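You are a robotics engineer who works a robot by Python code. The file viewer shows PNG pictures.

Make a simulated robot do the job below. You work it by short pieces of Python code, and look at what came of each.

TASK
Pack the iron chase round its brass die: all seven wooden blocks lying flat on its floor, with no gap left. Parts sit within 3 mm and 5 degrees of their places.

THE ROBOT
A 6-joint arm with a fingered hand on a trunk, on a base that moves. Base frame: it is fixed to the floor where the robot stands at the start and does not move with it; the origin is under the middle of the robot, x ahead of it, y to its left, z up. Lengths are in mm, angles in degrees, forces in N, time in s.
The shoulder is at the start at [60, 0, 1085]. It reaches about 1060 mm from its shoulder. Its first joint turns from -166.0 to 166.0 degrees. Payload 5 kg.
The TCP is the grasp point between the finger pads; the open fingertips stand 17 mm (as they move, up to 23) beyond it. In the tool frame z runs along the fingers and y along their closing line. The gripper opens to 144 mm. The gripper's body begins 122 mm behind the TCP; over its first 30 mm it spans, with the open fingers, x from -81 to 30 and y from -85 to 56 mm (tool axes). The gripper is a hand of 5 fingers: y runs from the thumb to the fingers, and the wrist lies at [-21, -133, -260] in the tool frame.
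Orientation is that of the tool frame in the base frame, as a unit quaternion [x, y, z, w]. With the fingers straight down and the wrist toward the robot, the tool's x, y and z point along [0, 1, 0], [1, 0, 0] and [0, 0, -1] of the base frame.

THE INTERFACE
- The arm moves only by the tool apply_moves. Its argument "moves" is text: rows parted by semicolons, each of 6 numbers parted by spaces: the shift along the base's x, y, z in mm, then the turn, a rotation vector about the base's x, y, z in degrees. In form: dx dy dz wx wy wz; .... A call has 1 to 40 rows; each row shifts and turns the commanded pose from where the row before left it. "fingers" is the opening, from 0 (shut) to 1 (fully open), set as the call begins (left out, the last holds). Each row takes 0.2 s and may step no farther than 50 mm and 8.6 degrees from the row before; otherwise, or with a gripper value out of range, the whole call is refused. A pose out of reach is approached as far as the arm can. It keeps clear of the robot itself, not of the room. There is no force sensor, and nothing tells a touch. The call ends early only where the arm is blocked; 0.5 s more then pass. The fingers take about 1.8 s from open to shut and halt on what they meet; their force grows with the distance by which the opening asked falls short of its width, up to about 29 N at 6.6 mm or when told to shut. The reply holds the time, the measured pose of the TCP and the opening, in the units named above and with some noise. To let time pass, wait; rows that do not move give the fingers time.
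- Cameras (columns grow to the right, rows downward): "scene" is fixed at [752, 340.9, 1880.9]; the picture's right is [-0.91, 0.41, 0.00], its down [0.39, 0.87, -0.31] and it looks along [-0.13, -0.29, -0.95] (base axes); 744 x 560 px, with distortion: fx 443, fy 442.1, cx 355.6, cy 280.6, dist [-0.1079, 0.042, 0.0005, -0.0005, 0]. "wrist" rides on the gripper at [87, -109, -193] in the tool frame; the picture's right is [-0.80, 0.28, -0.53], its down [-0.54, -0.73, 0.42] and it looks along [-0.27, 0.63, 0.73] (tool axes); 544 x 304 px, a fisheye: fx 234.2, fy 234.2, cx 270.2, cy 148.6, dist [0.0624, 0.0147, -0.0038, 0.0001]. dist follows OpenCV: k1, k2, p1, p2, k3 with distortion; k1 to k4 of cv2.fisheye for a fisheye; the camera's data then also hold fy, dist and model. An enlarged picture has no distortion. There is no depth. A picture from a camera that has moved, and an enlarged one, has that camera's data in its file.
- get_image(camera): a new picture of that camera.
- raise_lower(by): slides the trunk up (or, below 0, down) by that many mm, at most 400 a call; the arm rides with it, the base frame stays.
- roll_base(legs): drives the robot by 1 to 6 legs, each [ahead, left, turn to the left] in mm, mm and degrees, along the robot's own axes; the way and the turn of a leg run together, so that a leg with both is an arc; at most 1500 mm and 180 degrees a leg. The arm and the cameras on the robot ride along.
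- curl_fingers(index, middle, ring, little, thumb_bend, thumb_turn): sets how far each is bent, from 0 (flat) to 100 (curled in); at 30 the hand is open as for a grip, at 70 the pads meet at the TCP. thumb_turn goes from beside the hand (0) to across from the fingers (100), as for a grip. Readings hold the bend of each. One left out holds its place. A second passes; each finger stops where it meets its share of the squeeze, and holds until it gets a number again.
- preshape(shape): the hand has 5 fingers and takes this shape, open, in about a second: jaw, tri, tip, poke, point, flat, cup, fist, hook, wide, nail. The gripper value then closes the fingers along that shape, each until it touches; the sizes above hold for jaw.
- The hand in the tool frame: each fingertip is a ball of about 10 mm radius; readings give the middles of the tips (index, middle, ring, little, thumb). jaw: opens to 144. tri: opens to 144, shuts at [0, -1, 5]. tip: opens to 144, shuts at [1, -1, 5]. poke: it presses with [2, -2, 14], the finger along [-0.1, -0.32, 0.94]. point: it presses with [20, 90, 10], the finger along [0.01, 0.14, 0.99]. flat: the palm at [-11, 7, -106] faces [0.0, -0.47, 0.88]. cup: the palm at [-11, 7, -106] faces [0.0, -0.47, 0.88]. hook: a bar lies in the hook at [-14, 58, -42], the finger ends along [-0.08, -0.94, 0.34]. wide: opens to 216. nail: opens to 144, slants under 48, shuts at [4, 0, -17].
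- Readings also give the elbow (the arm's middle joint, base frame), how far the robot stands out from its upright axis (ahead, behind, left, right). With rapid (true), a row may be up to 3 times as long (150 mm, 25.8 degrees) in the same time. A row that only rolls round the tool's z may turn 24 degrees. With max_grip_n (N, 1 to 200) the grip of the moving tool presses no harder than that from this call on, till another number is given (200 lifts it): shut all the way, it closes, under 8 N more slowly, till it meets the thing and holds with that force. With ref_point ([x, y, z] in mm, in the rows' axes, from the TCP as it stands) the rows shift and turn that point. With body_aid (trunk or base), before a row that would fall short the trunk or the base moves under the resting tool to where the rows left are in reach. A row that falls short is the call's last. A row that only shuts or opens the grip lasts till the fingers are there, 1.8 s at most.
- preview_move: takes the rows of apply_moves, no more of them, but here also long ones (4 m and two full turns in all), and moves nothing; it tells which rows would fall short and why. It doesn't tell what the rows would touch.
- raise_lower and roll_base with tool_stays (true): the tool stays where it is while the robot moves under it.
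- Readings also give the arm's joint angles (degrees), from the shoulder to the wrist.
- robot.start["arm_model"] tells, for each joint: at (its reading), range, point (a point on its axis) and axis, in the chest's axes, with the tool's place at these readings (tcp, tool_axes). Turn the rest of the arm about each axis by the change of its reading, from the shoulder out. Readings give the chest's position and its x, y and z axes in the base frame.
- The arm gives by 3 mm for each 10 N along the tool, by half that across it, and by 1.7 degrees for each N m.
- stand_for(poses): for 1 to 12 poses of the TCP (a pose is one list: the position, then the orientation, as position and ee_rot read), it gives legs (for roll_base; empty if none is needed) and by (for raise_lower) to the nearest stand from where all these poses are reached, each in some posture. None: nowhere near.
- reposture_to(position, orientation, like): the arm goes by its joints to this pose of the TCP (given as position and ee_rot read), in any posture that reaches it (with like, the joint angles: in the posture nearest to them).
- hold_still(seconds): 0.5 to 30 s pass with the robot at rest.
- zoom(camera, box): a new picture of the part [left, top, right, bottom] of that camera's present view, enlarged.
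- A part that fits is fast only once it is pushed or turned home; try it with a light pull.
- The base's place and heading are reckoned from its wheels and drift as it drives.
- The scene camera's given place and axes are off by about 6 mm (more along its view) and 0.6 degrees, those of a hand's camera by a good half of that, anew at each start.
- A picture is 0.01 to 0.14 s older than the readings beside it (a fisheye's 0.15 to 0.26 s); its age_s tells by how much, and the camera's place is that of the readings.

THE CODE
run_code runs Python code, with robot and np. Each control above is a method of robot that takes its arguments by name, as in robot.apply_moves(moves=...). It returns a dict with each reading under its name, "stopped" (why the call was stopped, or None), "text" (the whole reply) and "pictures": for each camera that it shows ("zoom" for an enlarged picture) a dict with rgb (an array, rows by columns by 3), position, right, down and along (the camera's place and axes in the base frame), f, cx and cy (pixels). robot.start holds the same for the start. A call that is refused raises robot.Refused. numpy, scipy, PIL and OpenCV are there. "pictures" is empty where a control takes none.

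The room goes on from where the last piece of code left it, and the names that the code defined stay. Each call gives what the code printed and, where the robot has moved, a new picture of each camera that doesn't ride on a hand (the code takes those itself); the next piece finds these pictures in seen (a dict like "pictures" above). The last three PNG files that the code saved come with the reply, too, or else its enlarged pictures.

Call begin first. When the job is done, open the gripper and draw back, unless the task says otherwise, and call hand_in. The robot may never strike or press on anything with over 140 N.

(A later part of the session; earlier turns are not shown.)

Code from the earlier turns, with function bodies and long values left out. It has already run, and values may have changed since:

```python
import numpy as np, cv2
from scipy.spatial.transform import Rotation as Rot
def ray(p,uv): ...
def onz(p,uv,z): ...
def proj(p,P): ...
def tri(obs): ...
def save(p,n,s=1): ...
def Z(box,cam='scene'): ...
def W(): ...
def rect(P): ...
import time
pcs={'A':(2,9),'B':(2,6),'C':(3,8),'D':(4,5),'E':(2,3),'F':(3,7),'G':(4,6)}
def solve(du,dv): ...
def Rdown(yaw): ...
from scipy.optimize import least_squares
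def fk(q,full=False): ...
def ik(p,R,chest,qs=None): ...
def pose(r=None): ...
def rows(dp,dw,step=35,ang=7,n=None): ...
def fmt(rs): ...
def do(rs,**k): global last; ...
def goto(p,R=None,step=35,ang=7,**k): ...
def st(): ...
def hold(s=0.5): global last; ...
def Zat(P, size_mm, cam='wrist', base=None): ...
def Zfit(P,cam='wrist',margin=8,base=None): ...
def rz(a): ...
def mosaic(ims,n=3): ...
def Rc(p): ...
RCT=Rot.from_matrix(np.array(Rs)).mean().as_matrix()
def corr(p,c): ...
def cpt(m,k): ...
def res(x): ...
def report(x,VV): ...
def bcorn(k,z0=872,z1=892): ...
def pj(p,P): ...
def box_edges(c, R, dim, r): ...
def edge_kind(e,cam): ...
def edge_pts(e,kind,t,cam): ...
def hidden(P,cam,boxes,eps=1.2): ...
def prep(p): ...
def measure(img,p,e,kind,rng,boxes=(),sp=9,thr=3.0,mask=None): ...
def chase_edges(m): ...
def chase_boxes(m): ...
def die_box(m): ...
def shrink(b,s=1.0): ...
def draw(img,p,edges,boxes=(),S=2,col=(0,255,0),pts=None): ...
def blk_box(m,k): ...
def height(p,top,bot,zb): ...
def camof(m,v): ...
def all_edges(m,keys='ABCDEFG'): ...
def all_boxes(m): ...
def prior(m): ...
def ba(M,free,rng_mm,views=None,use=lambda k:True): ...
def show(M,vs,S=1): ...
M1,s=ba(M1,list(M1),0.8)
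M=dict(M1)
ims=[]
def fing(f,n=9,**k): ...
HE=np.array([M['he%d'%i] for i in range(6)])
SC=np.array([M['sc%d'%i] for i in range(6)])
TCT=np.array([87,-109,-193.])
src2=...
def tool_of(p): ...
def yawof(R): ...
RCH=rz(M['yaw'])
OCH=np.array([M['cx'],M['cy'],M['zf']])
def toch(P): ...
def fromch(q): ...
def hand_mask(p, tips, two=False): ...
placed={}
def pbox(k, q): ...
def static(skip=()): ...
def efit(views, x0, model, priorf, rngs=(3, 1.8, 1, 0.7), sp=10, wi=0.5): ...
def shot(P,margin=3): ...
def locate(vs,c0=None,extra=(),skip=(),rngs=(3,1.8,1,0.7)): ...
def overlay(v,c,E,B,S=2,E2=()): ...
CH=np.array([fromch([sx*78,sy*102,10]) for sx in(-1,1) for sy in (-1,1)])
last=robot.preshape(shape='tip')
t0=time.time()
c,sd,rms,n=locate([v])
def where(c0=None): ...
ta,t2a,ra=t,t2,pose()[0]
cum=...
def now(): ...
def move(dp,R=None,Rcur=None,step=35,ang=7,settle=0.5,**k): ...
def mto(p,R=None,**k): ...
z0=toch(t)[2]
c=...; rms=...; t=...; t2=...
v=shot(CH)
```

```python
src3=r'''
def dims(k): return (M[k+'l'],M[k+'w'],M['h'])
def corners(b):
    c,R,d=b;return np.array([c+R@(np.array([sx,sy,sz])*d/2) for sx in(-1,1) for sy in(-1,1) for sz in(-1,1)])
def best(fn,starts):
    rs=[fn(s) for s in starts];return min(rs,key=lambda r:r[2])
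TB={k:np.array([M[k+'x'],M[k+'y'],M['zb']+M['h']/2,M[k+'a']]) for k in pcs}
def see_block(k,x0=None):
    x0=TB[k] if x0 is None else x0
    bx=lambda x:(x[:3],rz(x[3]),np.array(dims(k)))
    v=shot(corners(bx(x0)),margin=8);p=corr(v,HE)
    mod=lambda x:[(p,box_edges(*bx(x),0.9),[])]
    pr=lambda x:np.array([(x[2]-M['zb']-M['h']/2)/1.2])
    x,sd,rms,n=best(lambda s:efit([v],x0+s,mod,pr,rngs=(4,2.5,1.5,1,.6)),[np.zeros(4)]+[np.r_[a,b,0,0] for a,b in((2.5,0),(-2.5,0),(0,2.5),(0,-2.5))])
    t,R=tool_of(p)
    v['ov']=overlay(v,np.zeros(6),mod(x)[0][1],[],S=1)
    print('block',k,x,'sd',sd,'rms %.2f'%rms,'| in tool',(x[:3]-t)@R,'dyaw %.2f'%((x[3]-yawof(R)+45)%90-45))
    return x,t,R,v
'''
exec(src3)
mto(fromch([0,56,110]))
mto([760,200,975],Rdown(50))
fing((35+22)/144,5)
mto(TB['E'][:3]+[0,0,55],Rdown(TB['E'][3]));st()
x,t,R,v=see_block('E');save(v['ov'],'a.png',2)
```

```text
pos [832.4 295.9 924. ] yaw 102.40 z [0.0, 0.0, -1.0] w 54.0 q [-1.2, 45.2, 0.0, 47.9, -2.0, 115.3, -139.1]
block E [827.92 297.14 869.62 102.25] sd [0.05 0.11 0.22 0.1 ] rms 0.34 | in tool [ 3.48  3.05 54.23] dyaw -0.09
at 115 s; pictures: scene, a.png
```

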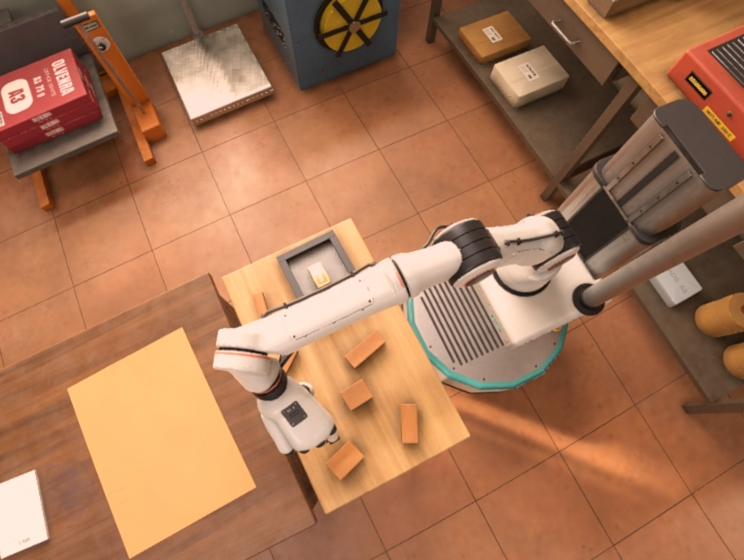

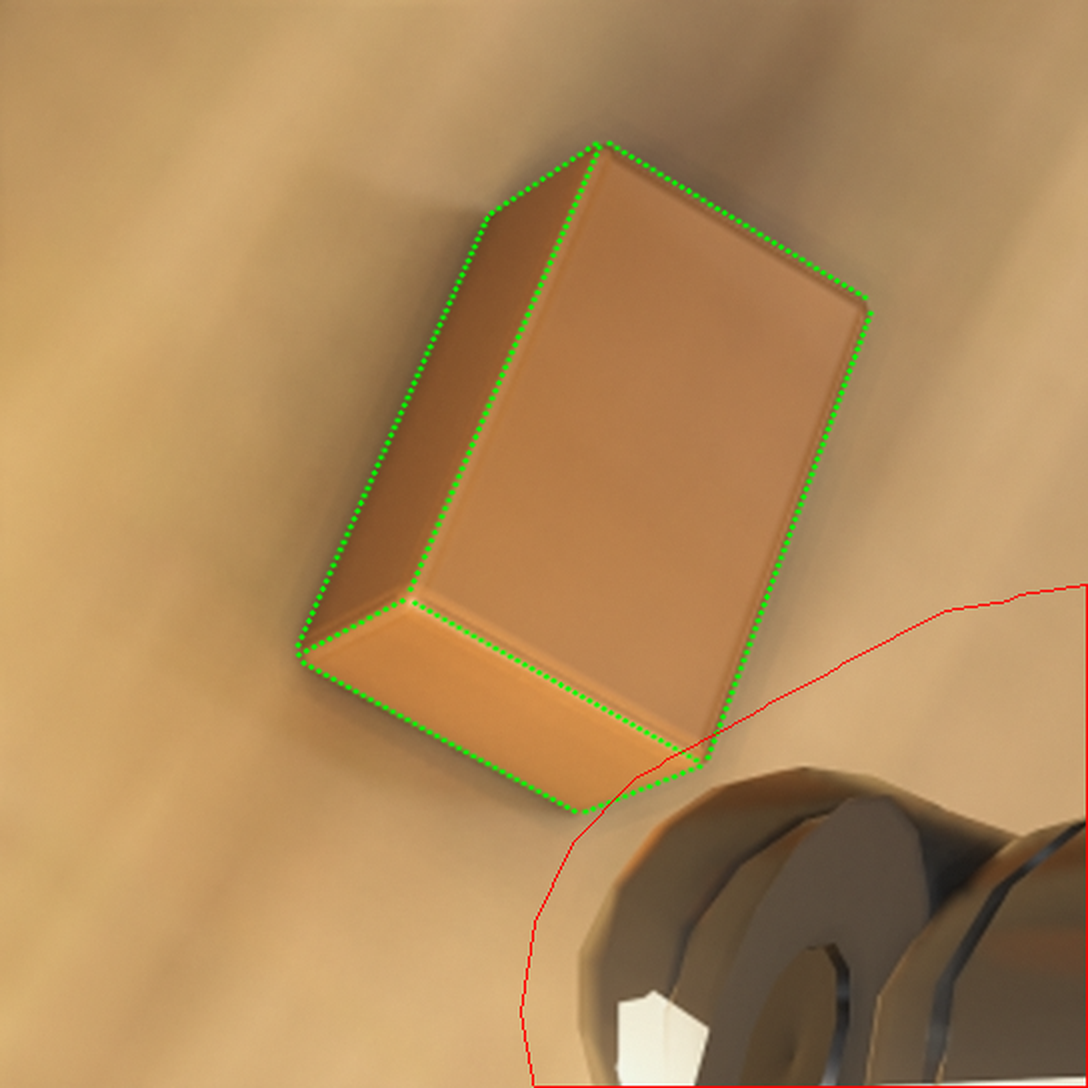

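```python
def approach(k,x,t,zrel,gy=0,off=(0,0),steps=(14,0,0)):
    for i,dz in enumerate(steps):
        R=Rdown(x[3]+gy);tgt=x[:3]+[0,0,zrel+dz]+R[:,0]*off[0]+R[:,1]*off[1]
        if dz==0 and np.abs(tgt-t).max()<0.7: break
        move(tgt-t,R,step=12)
        x,t,R,v=see_block(k,x)
    return x,t,R,v
x,t,R,v=approach('E',x,t,10.5)
save(v['ov'],'a.png')
print(last['fingertips'])
fing(0,12,max_grip_n=8);hold();print(last['width'],last['fingertips'])
x2,t2,R2,v2=see_block('E',x);save(v2['ov'],'b.png')
```

```text
block E [827.92 297.14 868.48 102.25] sd [0.  0.  1.2 0. ] rms 0.00 | in tool [ 0.38  2.04 24.8 ] dyaw -0.09
block E [827.92 297.14 868.48 102.25] sd [0.  0.  1.2 0. ] rms 0.00 | in tool [ 1.8  -1.07 11.9 ] dyaw -0.05
block E [714.73 277.4  868.48 112.12] sd [0.  0.  1.2 0. ] rms 0.00 | in tool [113.53   6.27  10.76] dyaw 9.86
[[-0.6, 38.0, 5.8], [-12.3, -4.3, -66.4], [-34.3, -9.9, -78.2], [-52.2, -12.3, -88.9], [0.3, -39.7, 4.5]]
0.0 [[2.4, 5.3, 5.6], [-11.3, -3.2, -83.6], [-35.8, -6.2, -92.8], [-52.9, -7.8, -99.8], [-0.7, -11.2, 3.6]]
block E [719.53 279.27 864.93  97.55] sd [0.27 0.44 1.01 0.13] rms 0.72 | in tool [108.43   7.07  14.3 ] dyaw -4.71
at 124 s; pictures: scene, a.png, b.png
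```

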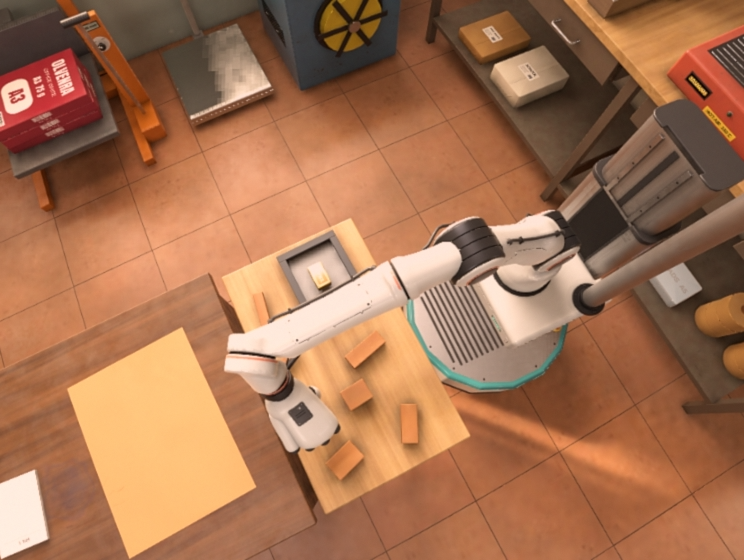

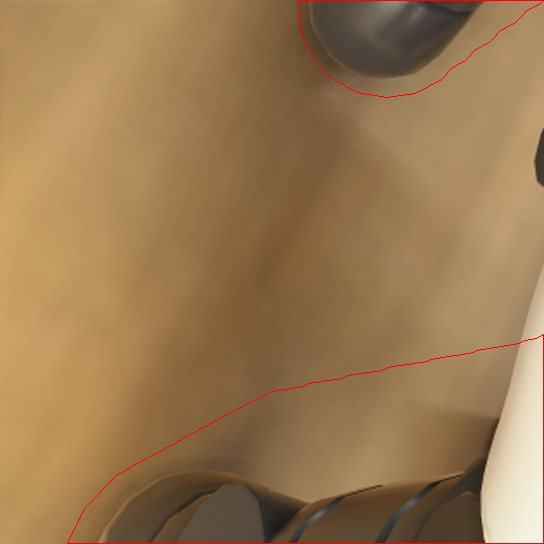

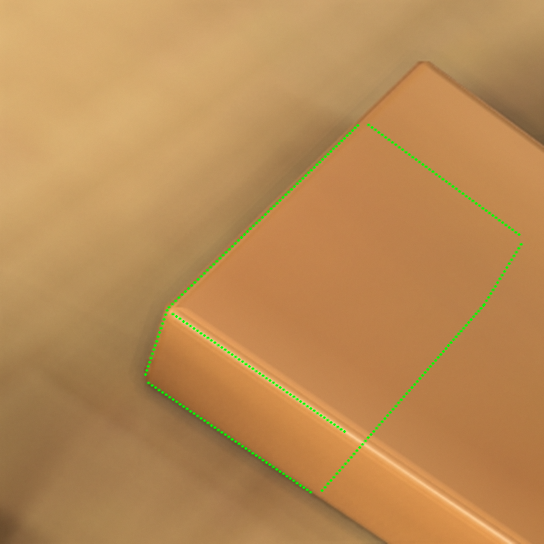

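```python
print(last['text'])
w=W();save(w,'a.png',2)
z=Z([260,340,400,480]);save(z,'b.png')
```

```text
time_s: 124.3
position: [828.2, 296.7, 877.8]
ee_rot: [-0.108, 0.994, -0.002, -0.002]
width: 0.0
shape: tip
bend: [69.0, 100.0, 100.0, 100.0, 70.0, 100.0]
fingertips: [[2.4, 5.3, 5.6], [-11.3, -3.2, -83.6], [-35.8, -6.2, -92.8], [-52.9, -7.8, -99.8], [-0.7, -11.2, 3.6]]
joint angles: [-1.4, 44.3, 0.0, 55.7, 1.8, 107.5, -138.9]
elbow: [466.4, 162.4, 1174.3]
trunk travel left (down, up): [-354.0, 236.0]
robot x, y, heading: [129.7, 155.8, 0.2]
stands out: [815.0, 319.0, 319.0, 319.0]
chest position: [131.2, 154.3, 946.2]
chest axes: [[1.0, 0.0018, -0.0017], [-0.0018, 1.0, -0.0006], [0.0017, 0.0006, 1.0]]
at 124 s; pictures: a.png, b.png
```

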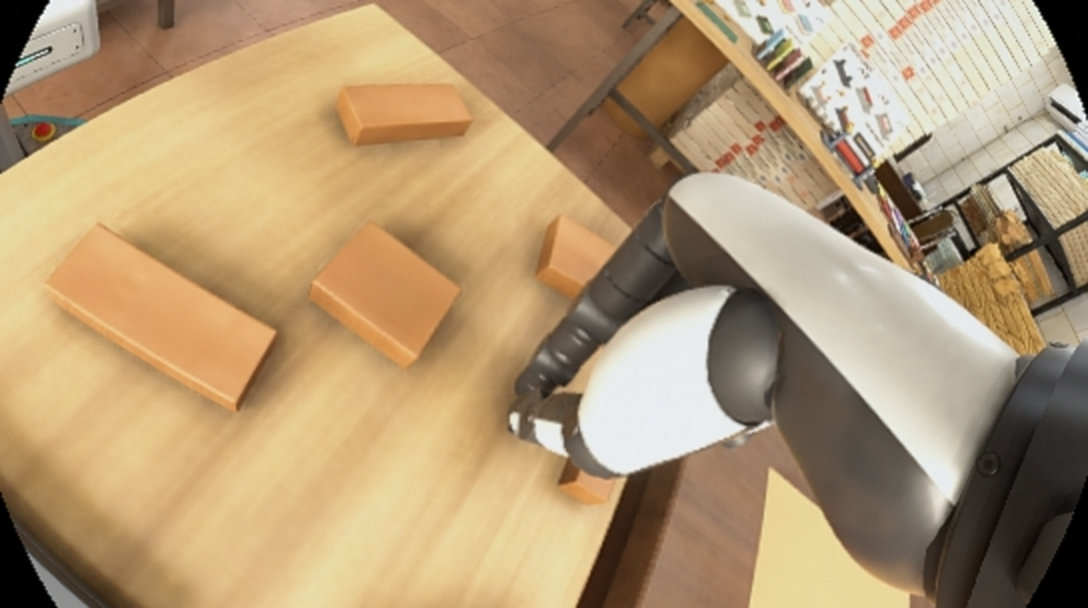

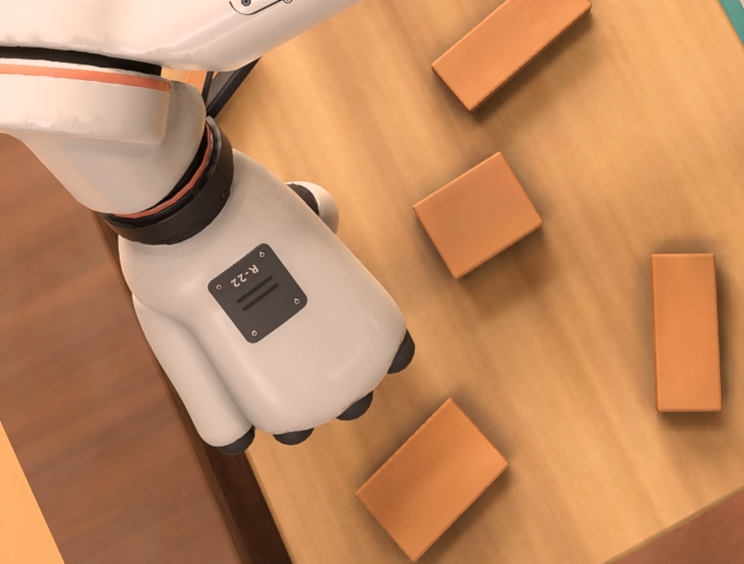

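```python
pw=corr(w,HE)
for k in pcs: print(k,proj(pw,TB[k][:3])*2)
z=Z([250,160,340,270],'wrist');save(z,'a.png',2)
move([0,0,110],step=15)
w=W();save(w,'b.png',2)
```

```text
A [[268.38 947.53]]
B [[419.06 686.62]]
C [[158.53 321.68]]
D [[384.85 296.15]]
E [[532.46 404.33]]
F [[403.44 112.11]]
G [[591.24 271.96]]
at 127 s; pictures: scene, a.png, b.png
```

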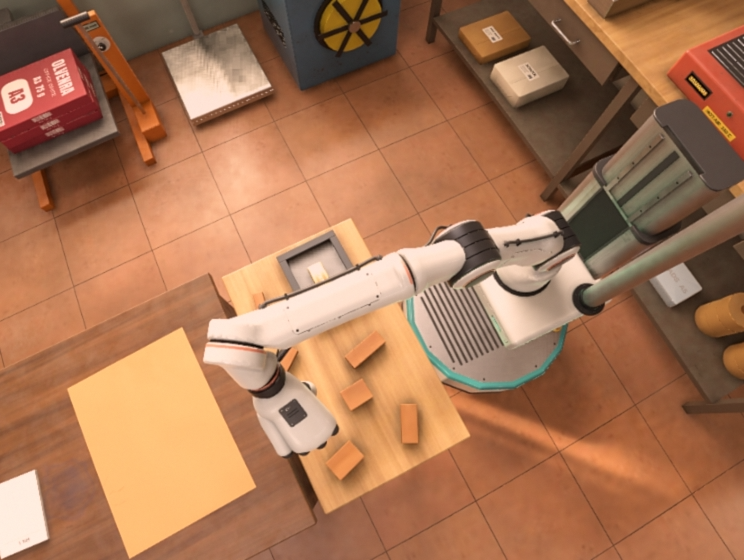

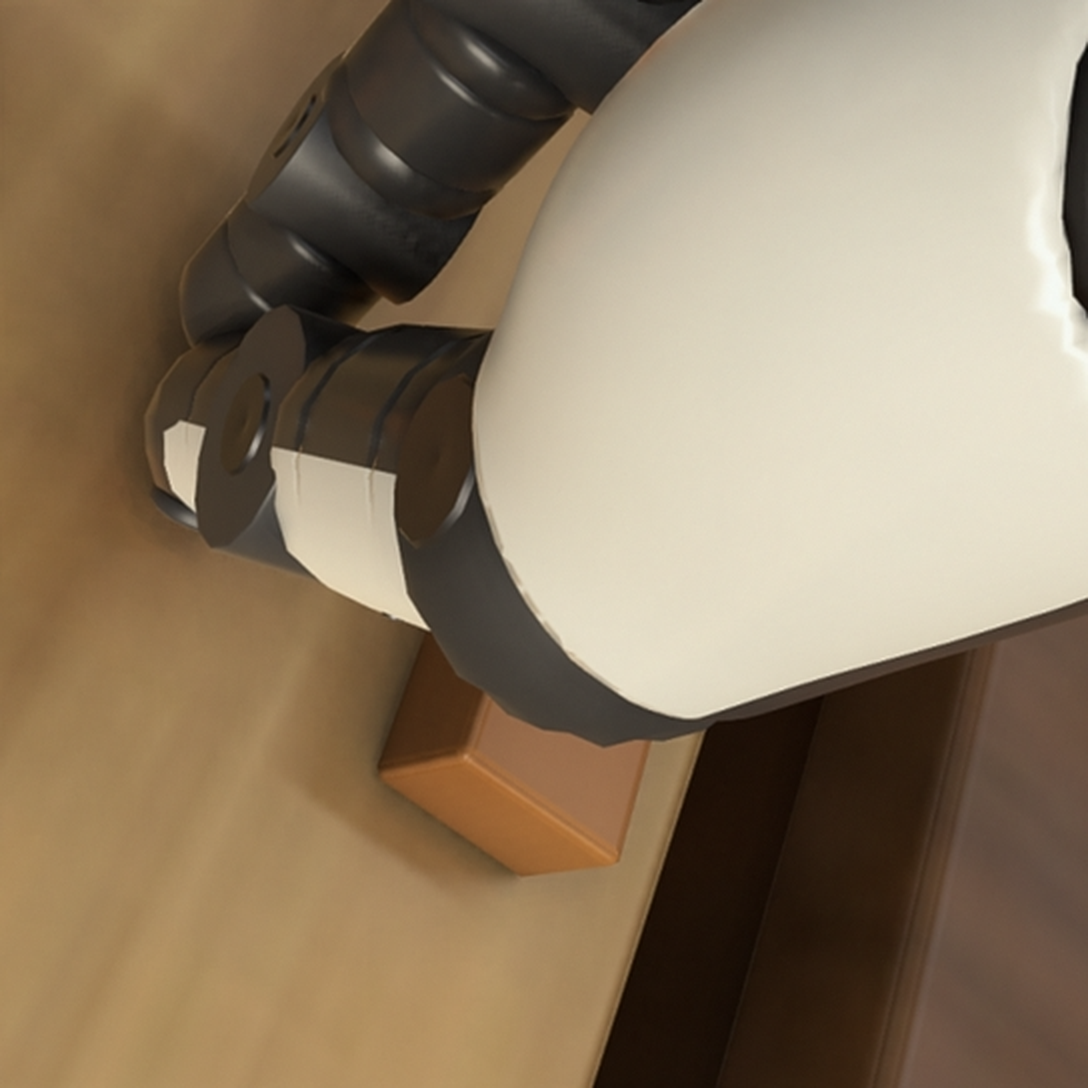

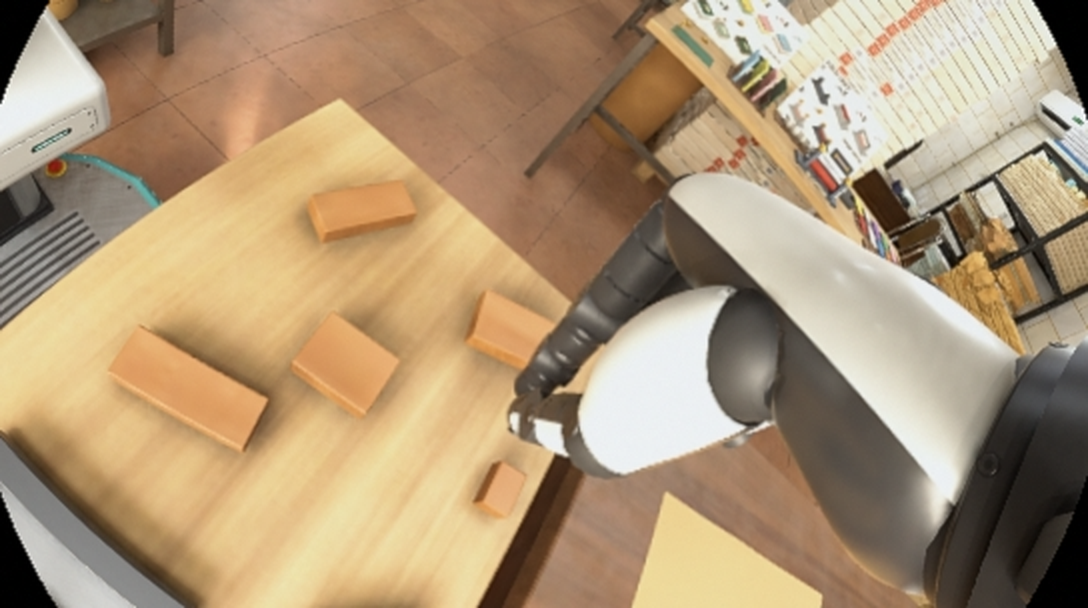

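```python
Epos=onz(corr(w,HE),[(503/2,462/2),(526/2,477/2),(507/2,516/2),(485/2,500/2)],M['zb']+18.1);print(Epos,rect(Epos))
mto([700,150,1030],Rdown(40));mto([560,-130,1040],Rdown(0))
def survey(box=(215,205,475,520),name='a.png',keys=None):
    z=Z(box);z['cam']='scene';p=corr(z,SC);E,B=static()
    for k in pcs:
        if k not in placed and (keys is None or k in keys): E=E+box_edges(TB[k][:3],rz(TB[k][3]),dims(k),.9)
    save(draw(z['rgb'],p,E,B,S=2),name);return z
TB['E'][:2]=Epos.mean(0)[:2]
z=survey()
```

```text
[[865.43 304.28 877.53]
 [886.74 306.61 877.53]
 [889.3  273.78 877.53]
 [869.12 273.2  877.53]] (array([877.65, 289.47]), array([21.43, 32.93, 20.19, 31.3 ]), array([   6.25,  -85.53, -178.33,   96.77]))
at 133 s; pictures: scene, a.png
```

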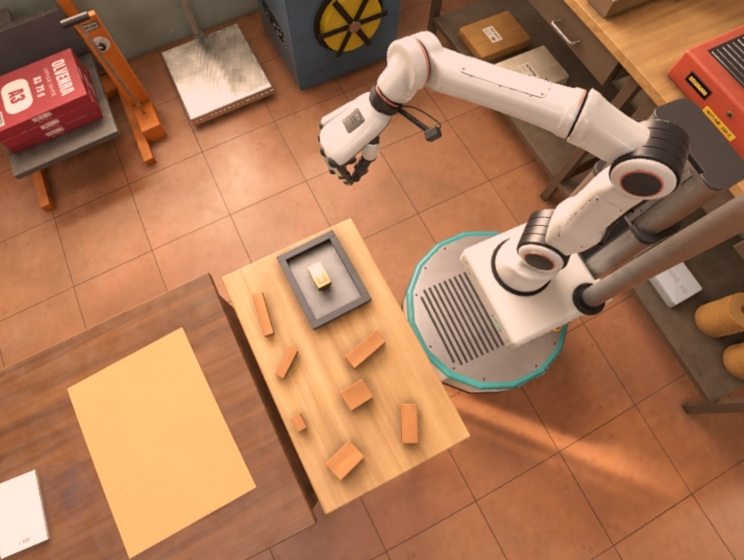

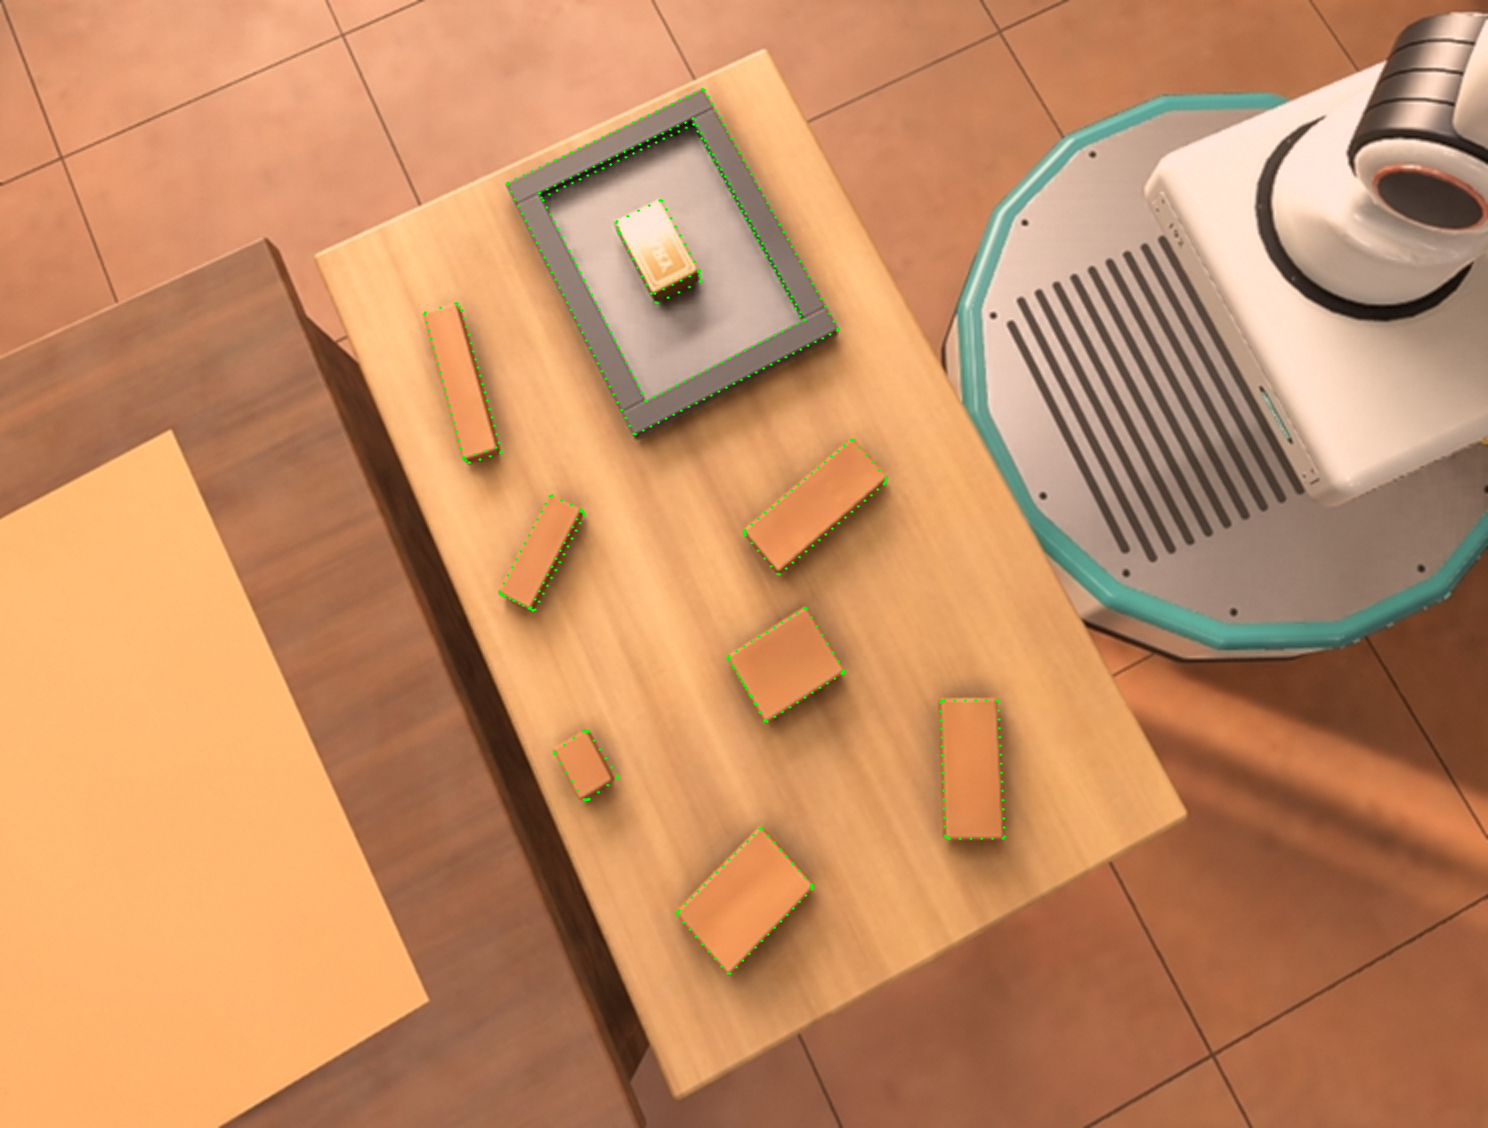

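```python
src4=r'''
def best(fn,starts):
    rs=[fn(s) for s in starts];nm=max(r[3] for r in rs)
    return min([r for r in rs if r[3]>=0.85*nm],key=lambda r:r[2])
def see_block(k,x0=None):
    x0=TB[k] if x0 is None else x0
    bx=lambda x:(x[:3],rz(x[3]),np.array(dims(k)))
    v=shot(corners(bx(x0)),margin=8);p=corr(v,HE)
    mod=lambda x:[(p,box_edges(*bx(x),0.9),[])]
    pr=lambda x:np.array([(x[2]-M['zb']-M['h']/2)/1.2])
    x,sd,rms,n=best(lambda s:efit([v],x0+s,mod,pr,rngs=(4,2.5,1.5,1,.6)),[np.zeros(4)]+[np.r_[a,b,0,0] for a,b in((2.5,0),(-2.5,0),(0,2.5),(0,-2.5))])
    t,R=tool_of(p)
    v['ov']=overlay(v,np.zeros(6),mod(x)[0][1],[],S=1)
    print('block',k,x,'sd',sd,'rms %.2f n %d'%(rms,n),'| in tool',(x[:3]-t)@R,'dyaw %.2f'%((x[3]-yawof(R)+45)%90-45))
    if n<45 or rms>0.8 or np.linalg.norm(x[:3]-x0[:3])>9:
        save(v['ov'],'fail.png');raise RuntimeError('block fit failed')
    return x,t,R,v
def scene_block(k):
    x0=TB[k];bx=lambda x:(np.r_[x[:2],M['zb']+M['h']/2],rz(x[2]),np.array(dims(k)))
    v=Zfit(corners(bx(x0[[0,1,3]])),'scene',margin=35);p=corr(v,SC)
    r=best(lambda s:efit([v],x0[[0,1,3]]+s,lambda x:[(p,box_edges(*bx(x),.9),[])],lambda x:np.zeros(0),rngs=(4,2.5,1.5,1)),[np.r_[0,0,a] for a in(-5,0,5)])
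    print('scene',k,r);TB[k][[0,1,3]]=r[0];return r
'''
exec(src4)
TB['E'][3]=98;scene_block('E')
chest=np.array(last['chest position'])
for yaw,qs in((TB['E'][3],[-1,44,0,55,2,107,-139]),(TB['E'][3]-180,[-25,45,0,55,-70,120,75])):
    for dz in (10,60): print(yaw,ik(TB['E'][:3]+[0,0,dz],Rdown(yaw),chest,qs))
```

```text
scene E (array([878.39, 288.6 ,  97.12]), array([0.07, 0.09, 0.37]), np.float64(1.0208927869083473), 30)
97.11977973489488 (array([  -0.56,   55.96,    0.  ,   36.06,   -0.23,  112.83, -133.44]), np.float64(8.282417527303773e-13))
97.11977973489488 (array([  -0.56,   60.02,    0.  ,   21.77,   -6.54,  125.23, -134.24]), np.float64(3.699304376417362e-13))
-82.88022026510512 (array([-22.23,  48.71,   0.  ,  48.63, -73.12, 113.91,  68.93]), np.float64(2.292585649880832e-13))
-82.88022026510512 (array([-22.23,  49.16,   0.  ,  40.91, -78.56, 122.81,  59.67]), np.float64(3.762562753038041e-13))
at 133 s; pictures: 299_zoom.png
```

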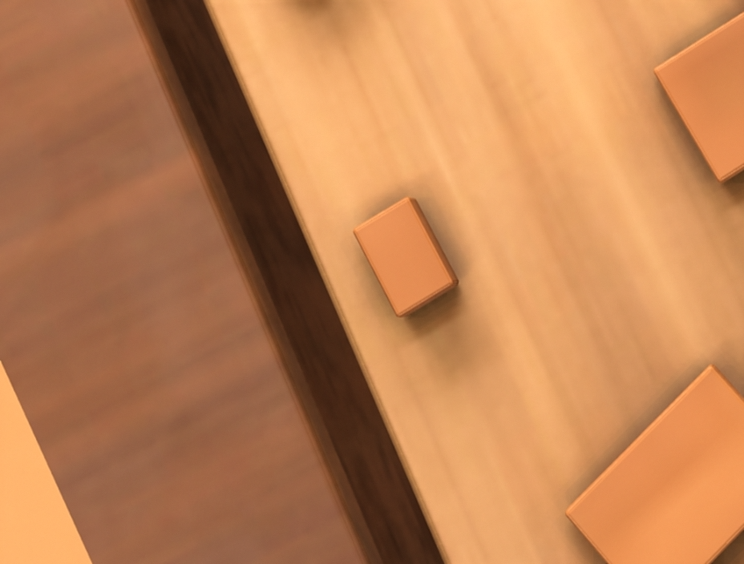

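```python
mto([680,120,1020],Rdown(-10))
fing((35+22)/144,6)
TB['E'][3]-=180
mto([800,250,985],Rdown(-70))
mto(TB['E'][:3]+[0,0,55],Rdown(TB['E'][3]));st()
x,t,R,v=see_block('E');save(v['ov'],'a.png')
x,t,R,v=approach('E',x,t,10.5,steps=(30,16));save(v['ov'],'b.png')
```

```text
pos [876.6 287.  925.4] yaw -82.78 z [-0.0041, 0.0017, -1.0] w 56.8 q [-22.0, 47.7, 0.0, 43.4, -77.5, 121.3, 60.9]
block E [876.69 290.95 868.7  -83.48] sd [0.12 0.15 0.38 0.14] rms 0.93 n 107 | in tool [ 1.93 -2.72 56.38] dyaw -0.59
Traceback (most recent call last):
  File "code26", line 7, in <module>
    x,t,R,v=see_block('E');save(v['ov'],'a.png')
            ~~~~~~~~~^^^^^
RuntimeError: block fit failed
at 144 s; pictures: scene, fail.png
```

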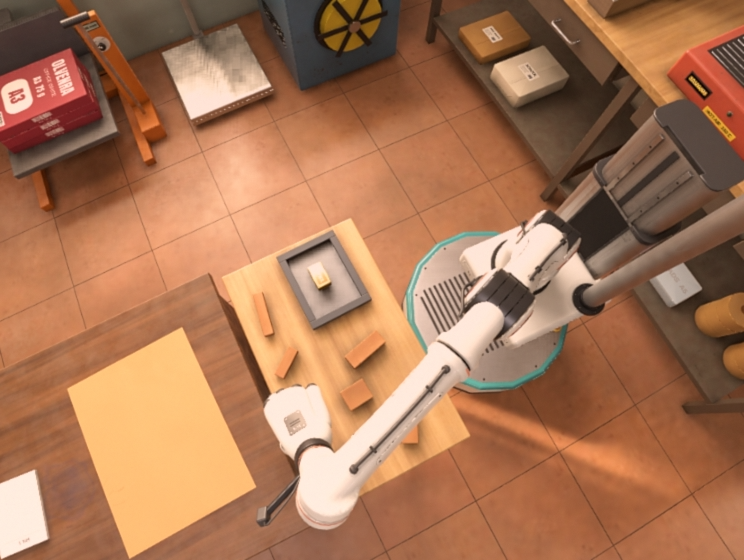

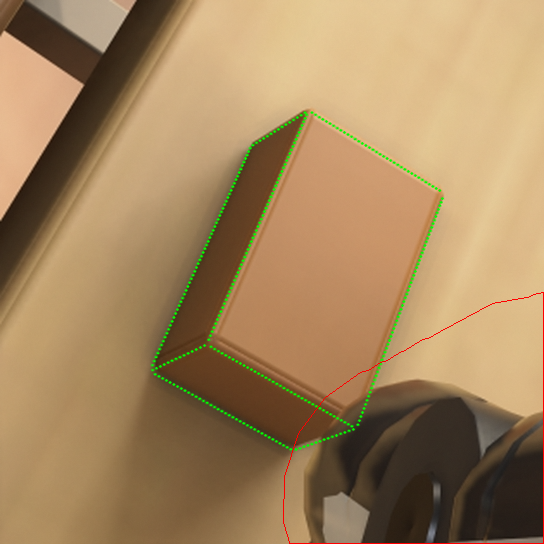

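```python
src4=src4.replace('rms>0.8','rms>1.25');exec(src4)
x,t,R,v=see_block('E')
x,t,R,v=approach('E',x,t,10.5,steps=(30,16));save(v['ov'],'a.png')
```

```text
block E [876.51 290.77 868.12 -83.52] sd [0.12 0.16 0.39 0.15] rms 0.94 n 110 | in tool [ 1.73 -2.57 56.96] dyaw -0.63
block E [877.04 291.24 870.06 -83.21] sd [0.07 0.11 0.21 0.13] rms 0.67 n 110 | in tool [ 0.32  0.66 38.38] dyaw 0.23
block E [878.5  291.51 867.92 -83.43] sd [0.09 0.19 0.29 0.12] rms 0.71 n 108 | in tool [-2.13  0.59 26.7 ] dyaw 0.02
at 146 s; pictures: scene, a.png
```

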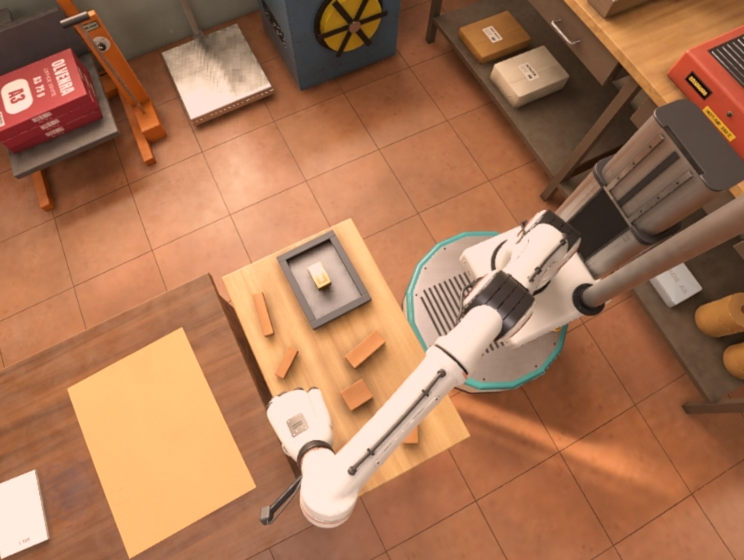

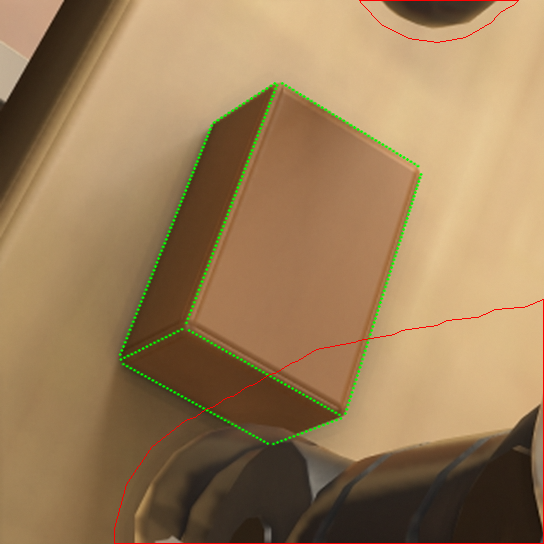

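```python
x,t,R,v=approach('E',x,t,10.8,steps=(4,0,0))
save(v['ov'],'a.png')
print(last['fingertips'])
fing(0,12,max_grip_n=8);hold();print(last['width'],last['fingertips'])
x2,t2,R2,v2=see_block('E',x);save(v2['ov'],'b.png')
```

```text
block E [877.89 291.09 868.95 -83.33] sd [0.09 0.17 0.25 0.12] rms 0.73 n 114 | in tool [ 0.8  -2.01 14.97] dyaw 0.09
block E [877.92 292.09 869.61 -83.32] sd [0.08 0.15 0.23 0.12] rms 0.68 n 116 | in tool [ 0.2  -0.65 10.7 ] dyaw 0.14
block E [877.11 290.7  870.72 -83.4 ] sd [0.08 0.17 0.24 0.11] rms 0.73 n 120 | in tool [ 0.99  0.77 10.9 ] dyaw -0.49
[[-0.2, 39.3, 6.2], [-13.0, -4.8, -68.1], [-34.7, -9.5, -79.3], [-52.0, -10.3, -88.6], [-0.1, -39.8, 4.4]]
32.0 [[0.6, 24.4, 6.4], [-12.2, -3.6, -83.7], [-35.4, -6.5, -92.9], [-52.8, -7.4, -99.9], [0.0, -27.8, 4.2]]
block E [876.48 291.09 869.88 -83.95] sd [0.1  0.19 0.27 0.11] rms 0.74 n 77 | in tool [ 0.41  0.29 11.74] dyaw -1.04
at 154 s; pictures: scene, a.png, b.png
```

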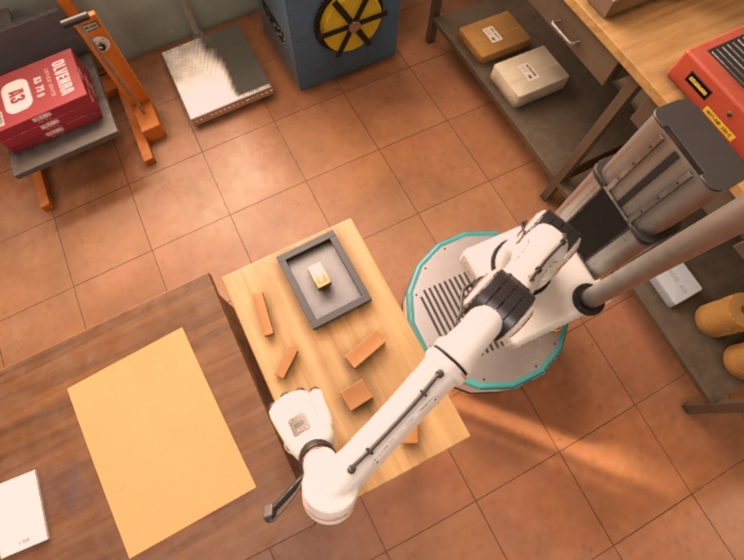

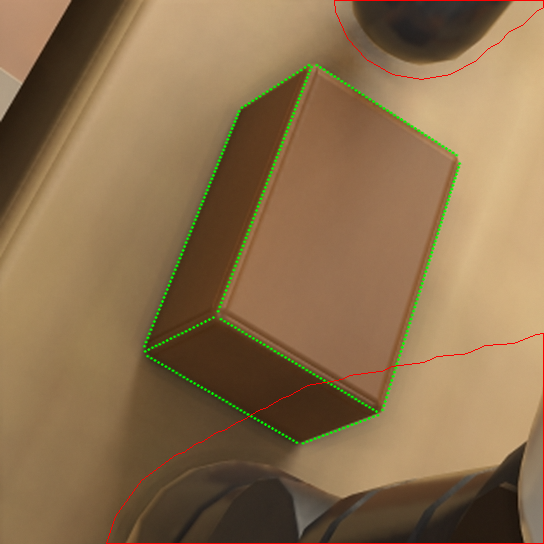

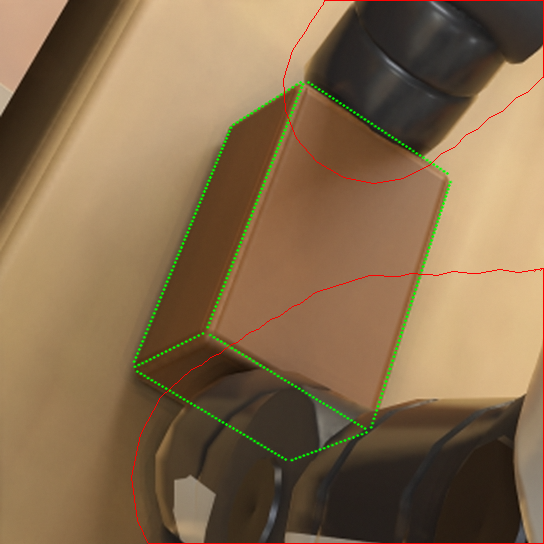

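```python
src5=r'''
def thumb_mask(v):
    p=corr(v,HE);t,R=tool_of(p);H,Wd=v['rgb'].shape[:2];m=np.zeros((H,Wd),np.uint8);th=np.array(v['tips'][4])
    c=[(th,14.5),(th+[0,-3,-28],17),(np.array([-3,.5*th[1]-28,-62]),19),(np.array([-12,.25*th[1]-38,-100]),27),(np.array([-20,-40,-140]),30)]
    for (a,ra),(b,rb) in zip(c[:-1],c[1:]):
        for s in np.linspace(0,1,7):
            P=t+R@(a+(b-a)*s);r=ra+(rb-ra)*s;d=P-p['position'];d/=np.linalg.norm(d)
            e1=np.cross(d,[0.3,0.2,1]);e1/=np.linalg.norm(e1);e2=np.cross(d,e1);an=np.linspace(0,6.283,20)[:,None]
            uv=pj(p,P+r*(np.cos(an)*e1+np.sin(an)*e2))
            if np.abs(uv).max()<20000: cv2.fillConvexPoly(m,uv.astype(np.int32),1)
    im=prep(v);org=(im[...,0]-im[...,2])/(im[...,0]+1)>0.44
    m=(m.astype(bool)&~org).astype(np.uint8);m=cv2.morphologyEx(m,cv2.MORPH_OPEN,np.ones((3,3),np.uint8))
    return cv2.dilate(m,cv2.getStructuringElement(cv2.MORPH_ELLIPSE,(15,15))).astype(bool)
# block in the tool frame: g = centre(3), rotvec in degrees (3); RB0 = its nominal axes
RB_L=np.array([[0,1,0],[1,0,0],[0,0,-1.]]).T   # long axis along tool y
RB_W=np.array([[1,0,0],[0,-1,0],[0,0,-1.]]).T  # long axis along tool x
def hbox(k,g,t,R): return (t+R@g[:3],R@Rot.from_rotvec(np.radians(g[3:])).as_matrix()@HB['R0'],np.array(dims(k)))
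def inhand(g0=None,sp=(1.5,1.5,1.5,2,3,2),rngs=(2.5,1.5,1,.6),quiet=False):
    k=HB['k'];g0=HB['g'] if g0 is None else g0
    t,R=now();v=Zfit(corners(hbox(k,g0,t,R)),margin=4);v['tips']=last['fingertips'];v['mask']=thumb_mask(v)
    p=corr(v,HE);t,R=tool_of(p)
    mod=lambda g:[(p,box_edges(*hbox(k,g,t,R),.9),[])]
    g,sd,rms,n=efit([v],g0,mod,lambda g:(g-g0)/np.array(sp),rngs=rngs)
    v['ov']=overlay(v,np.zeros(6),mod(g)[0][1],[],S=1)
    if not quiet: print('inhand',g,'sd',sd,'rms %.2f n %d'%(rms,n),'w',last['width'])
    if n<35 or rms>1.3:
        save(v['ov'],'fail.png');raise RuntimeError('in-hand fit failed')
    return g,v
def set_held(k,x,t,R,long=True):
    global HB
    R0=RB_L if long else RB_W;Rb=R.T@rz(x[3])
    cands=[Rot.from_matrix(Rb@rz(a)@R0.T).as_rotvec(degrees=True) for a in(0,180)]
    HB={'k':k,'R0':R0,'g':np.r_[(x[:3]-t)@R,min(cands,key=np.linalg.norm)]};print('held',HB['g'])
'''
exec(src5)
set_held('E',x2,t2,R2)
g,v=inhand();save(v['ov'],'a.png')
move([0,0,24],step=8)
g,v=inhand();save(v['ov'],'b.png')
```

```text
held [ 0.41  0.29 11.74 -0.05  0.08  1.04]
inhand [ 1.1  -1.04 10.04  1.92 -0.35  1.18] sd [0.09 0.12 0.21 0.21 0.2  0.13] rms 0.75 n 109 w 32.0
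inhand [ 1.01 -0.87 10.28  1.78 -0.27  1.18] sd [0.13 0.2  0.31 0.25 0.2  0.13] rms 0.68 n 104 w 32.0
at 155 s; pictures: scene, a.png, b.png
```

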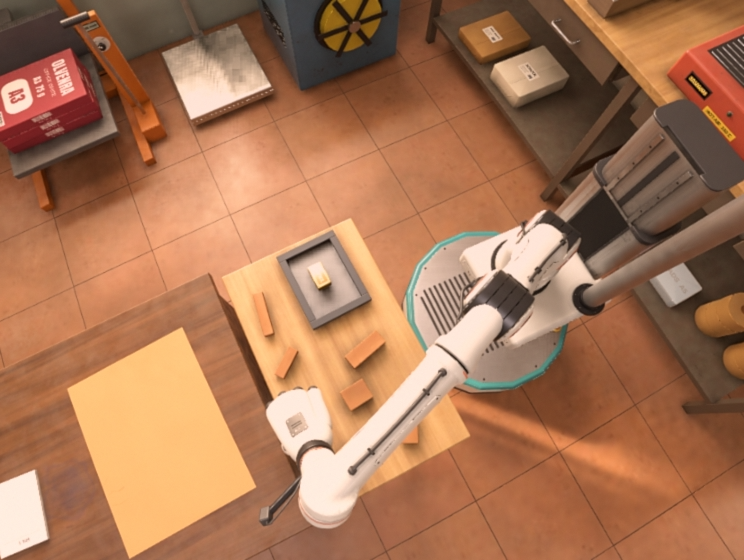

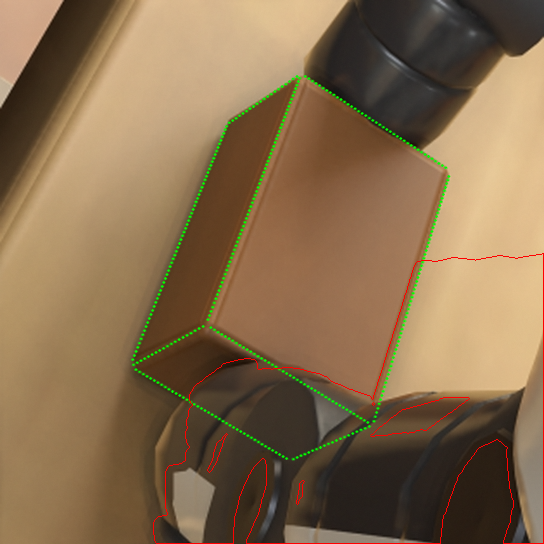

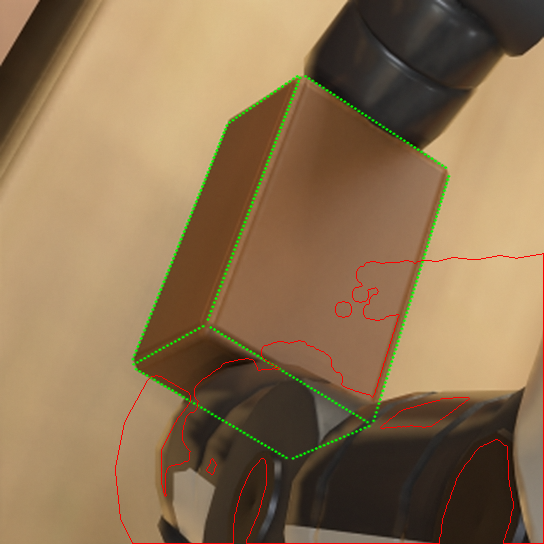

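```python
src5=src5.replace("org=(im[...,0]-im[...,2])/(im[...,0]+1)>0.44","org=((im[...,0]-im[...,2])>42)");_HB=HB;exec(src5);HB=_HB;HB['g']=g
TG={'E':(6.0,35.8,0),'B':(-23.6,12.0,90),'F':(41.8,6.0,90),'C':(12.4,66.0,0),'A':(-47.9,30.2,90),'D':(-36.0,-53.8,90),'G':(23.9,-59.7,0)}
src6=r'''
def locate2(v,extra=(),skip=()):
    p=corr(v,HE);st_=[np.zeros(6)]+[np.array([a,b,0,0,0,0.]) for a,b in((2,0),(-2,0),(0,2),(0,-2))]
    return best(lambda s:locate([v],s,extra,skip),st_)
def bpose(b):
    c,R,d=b;Rl=RCH.T@R;q=toch(c);yaw=np.degrees(np.arctan2(Rl[1,0],Rl[0,0]))
    return q,yaw,np.degrees(Rl[:2,2]*np.sign(Rl[2,2]))
def observe(scene=False,refit=True):
    k=HB['k']
    if refit: g,vb=inhand(quiet=True);HB['g']=g
    else: g=HB['g'];vb=None
    v=shot(CH);t,R=tool_of(corr(v,HE));hb=hbox(k,g,t,R)
    c,sd,rms,n=locate2(v,extra=[(hb[0],hb[1],hb[2]+3)])
    t,R=tool_of(corr(v,HE+c));hb=hbox(k,g,t,R);q,yaw,tl=bpose(hb)
    low=toch(corners(hb))[:,2].min()
    e=np.r_[q[:2]-TG[k][:2],(yaw-TG[k][2]+90)%180-90]
    print('%s err u %.2f v %.2f yaw %.2f | bottom %.1f (low %.1f) tilt'%(k,*e,q[2]-M['h']/2,low),tl,'| tcp z %.1f'%toch(t)[2],'g',g,'loc rms %.2f n %d'%(rms,n))
    E,B=static();o={'t':t,'R':R,'hb':hb,'e':e,'z':q[2]-M['h']/2,'low':low,'v':v,'c':c,'vb':vb,'tilt':tl}
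    o['ov']=overlay(v,c,E,B+[shrink(hb)],S=2,E2=box_edges(*hb,.9))
    if rms>0.9 or n<50:
        save(o['ov'],'fail.png');raise RuntimeError('locate failed')
    if scene:
        z=Z([266,232,390,326]);z['cam']='scene';o['zs']=z
        o['sov']=overlay(z,np.zeros(6),E,B+[shrink(hb)],S=2,E2=box_edges(*hb,.9))
    return o
def goal(o,z,off=(0,0),level=True):
    k=HB['k'];c,Rb,d=o['hb'];Rg=rz(M['yaw']+TG[k][2])
    if np.trace(Rg.T@Rb)<np.trace((Rg@rz(180)).T@Rb): Rg=Rg@rz(180)
    dR=Rg@Rb.T if level else rz(-o['e'][2])
    cg=fromch([TG[k][0]+off[0],TG[k][1]+off[1],z+M['h']/2])
    return cg+dR@(o['t']-c)-o['t'],Rot.from_matrix(dR).as_rotvec(degrees=True)
def servo(o,z,off=(0,0),level=True,step=8,**kw):
    dp,dw=goal(o,z,off,level);do(rows(dp,dw,step,4));hold();return observe(**kw)
def carry(z=34,via=None):
    k=HB['k'];t,R=now();move([0,0,965-t[2]],step=15,settle=0)
    Rt=Rdown(M['yaw']+HB['yaw'])
    t,R=now();P=fromch([TG[k][0],TG[k][1],0]);P[2]=965
    if via is not None: mto([(t[0]+P[0])/2,(t[1]+P[1])/2,965],Rdown(via),step=25,ang=6,settle=0)
    mto(P,Rt,step=25,ang=6)
    mto(fromch([TG[k][0],TG[k][1],z+M['h']/2])-Rt@HB['g'][:3],Rt,step=12)
'''
exec(src6)
HB['yaw']=0
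carry(36);st()
o=observe(scene=True);save(o['ov'],'a.png');save(o['sov'],'b.png');save(o['vb']['ov'],'c.png')
```

```text
pos [705.8  36.  922.7] yaw 4.13 z [0.0014, 0.0015, -1.0] w 32.0 q [21.3, -3.6, 0.0, 116.0, 15.3, 42.0, -53.2]
E err u 1.21 v -2.60 yaw 0.65 | bottom 32.9 (low 31.7) tilt [-2.39 -2.54] | tcp z 53.8 g [ 0.28 -0.16 11.84 -2.15  2.25 -0.71] loc rms 0.42 n 143
at 163 s; pictures: scene, a.png, b.png, c.png
```

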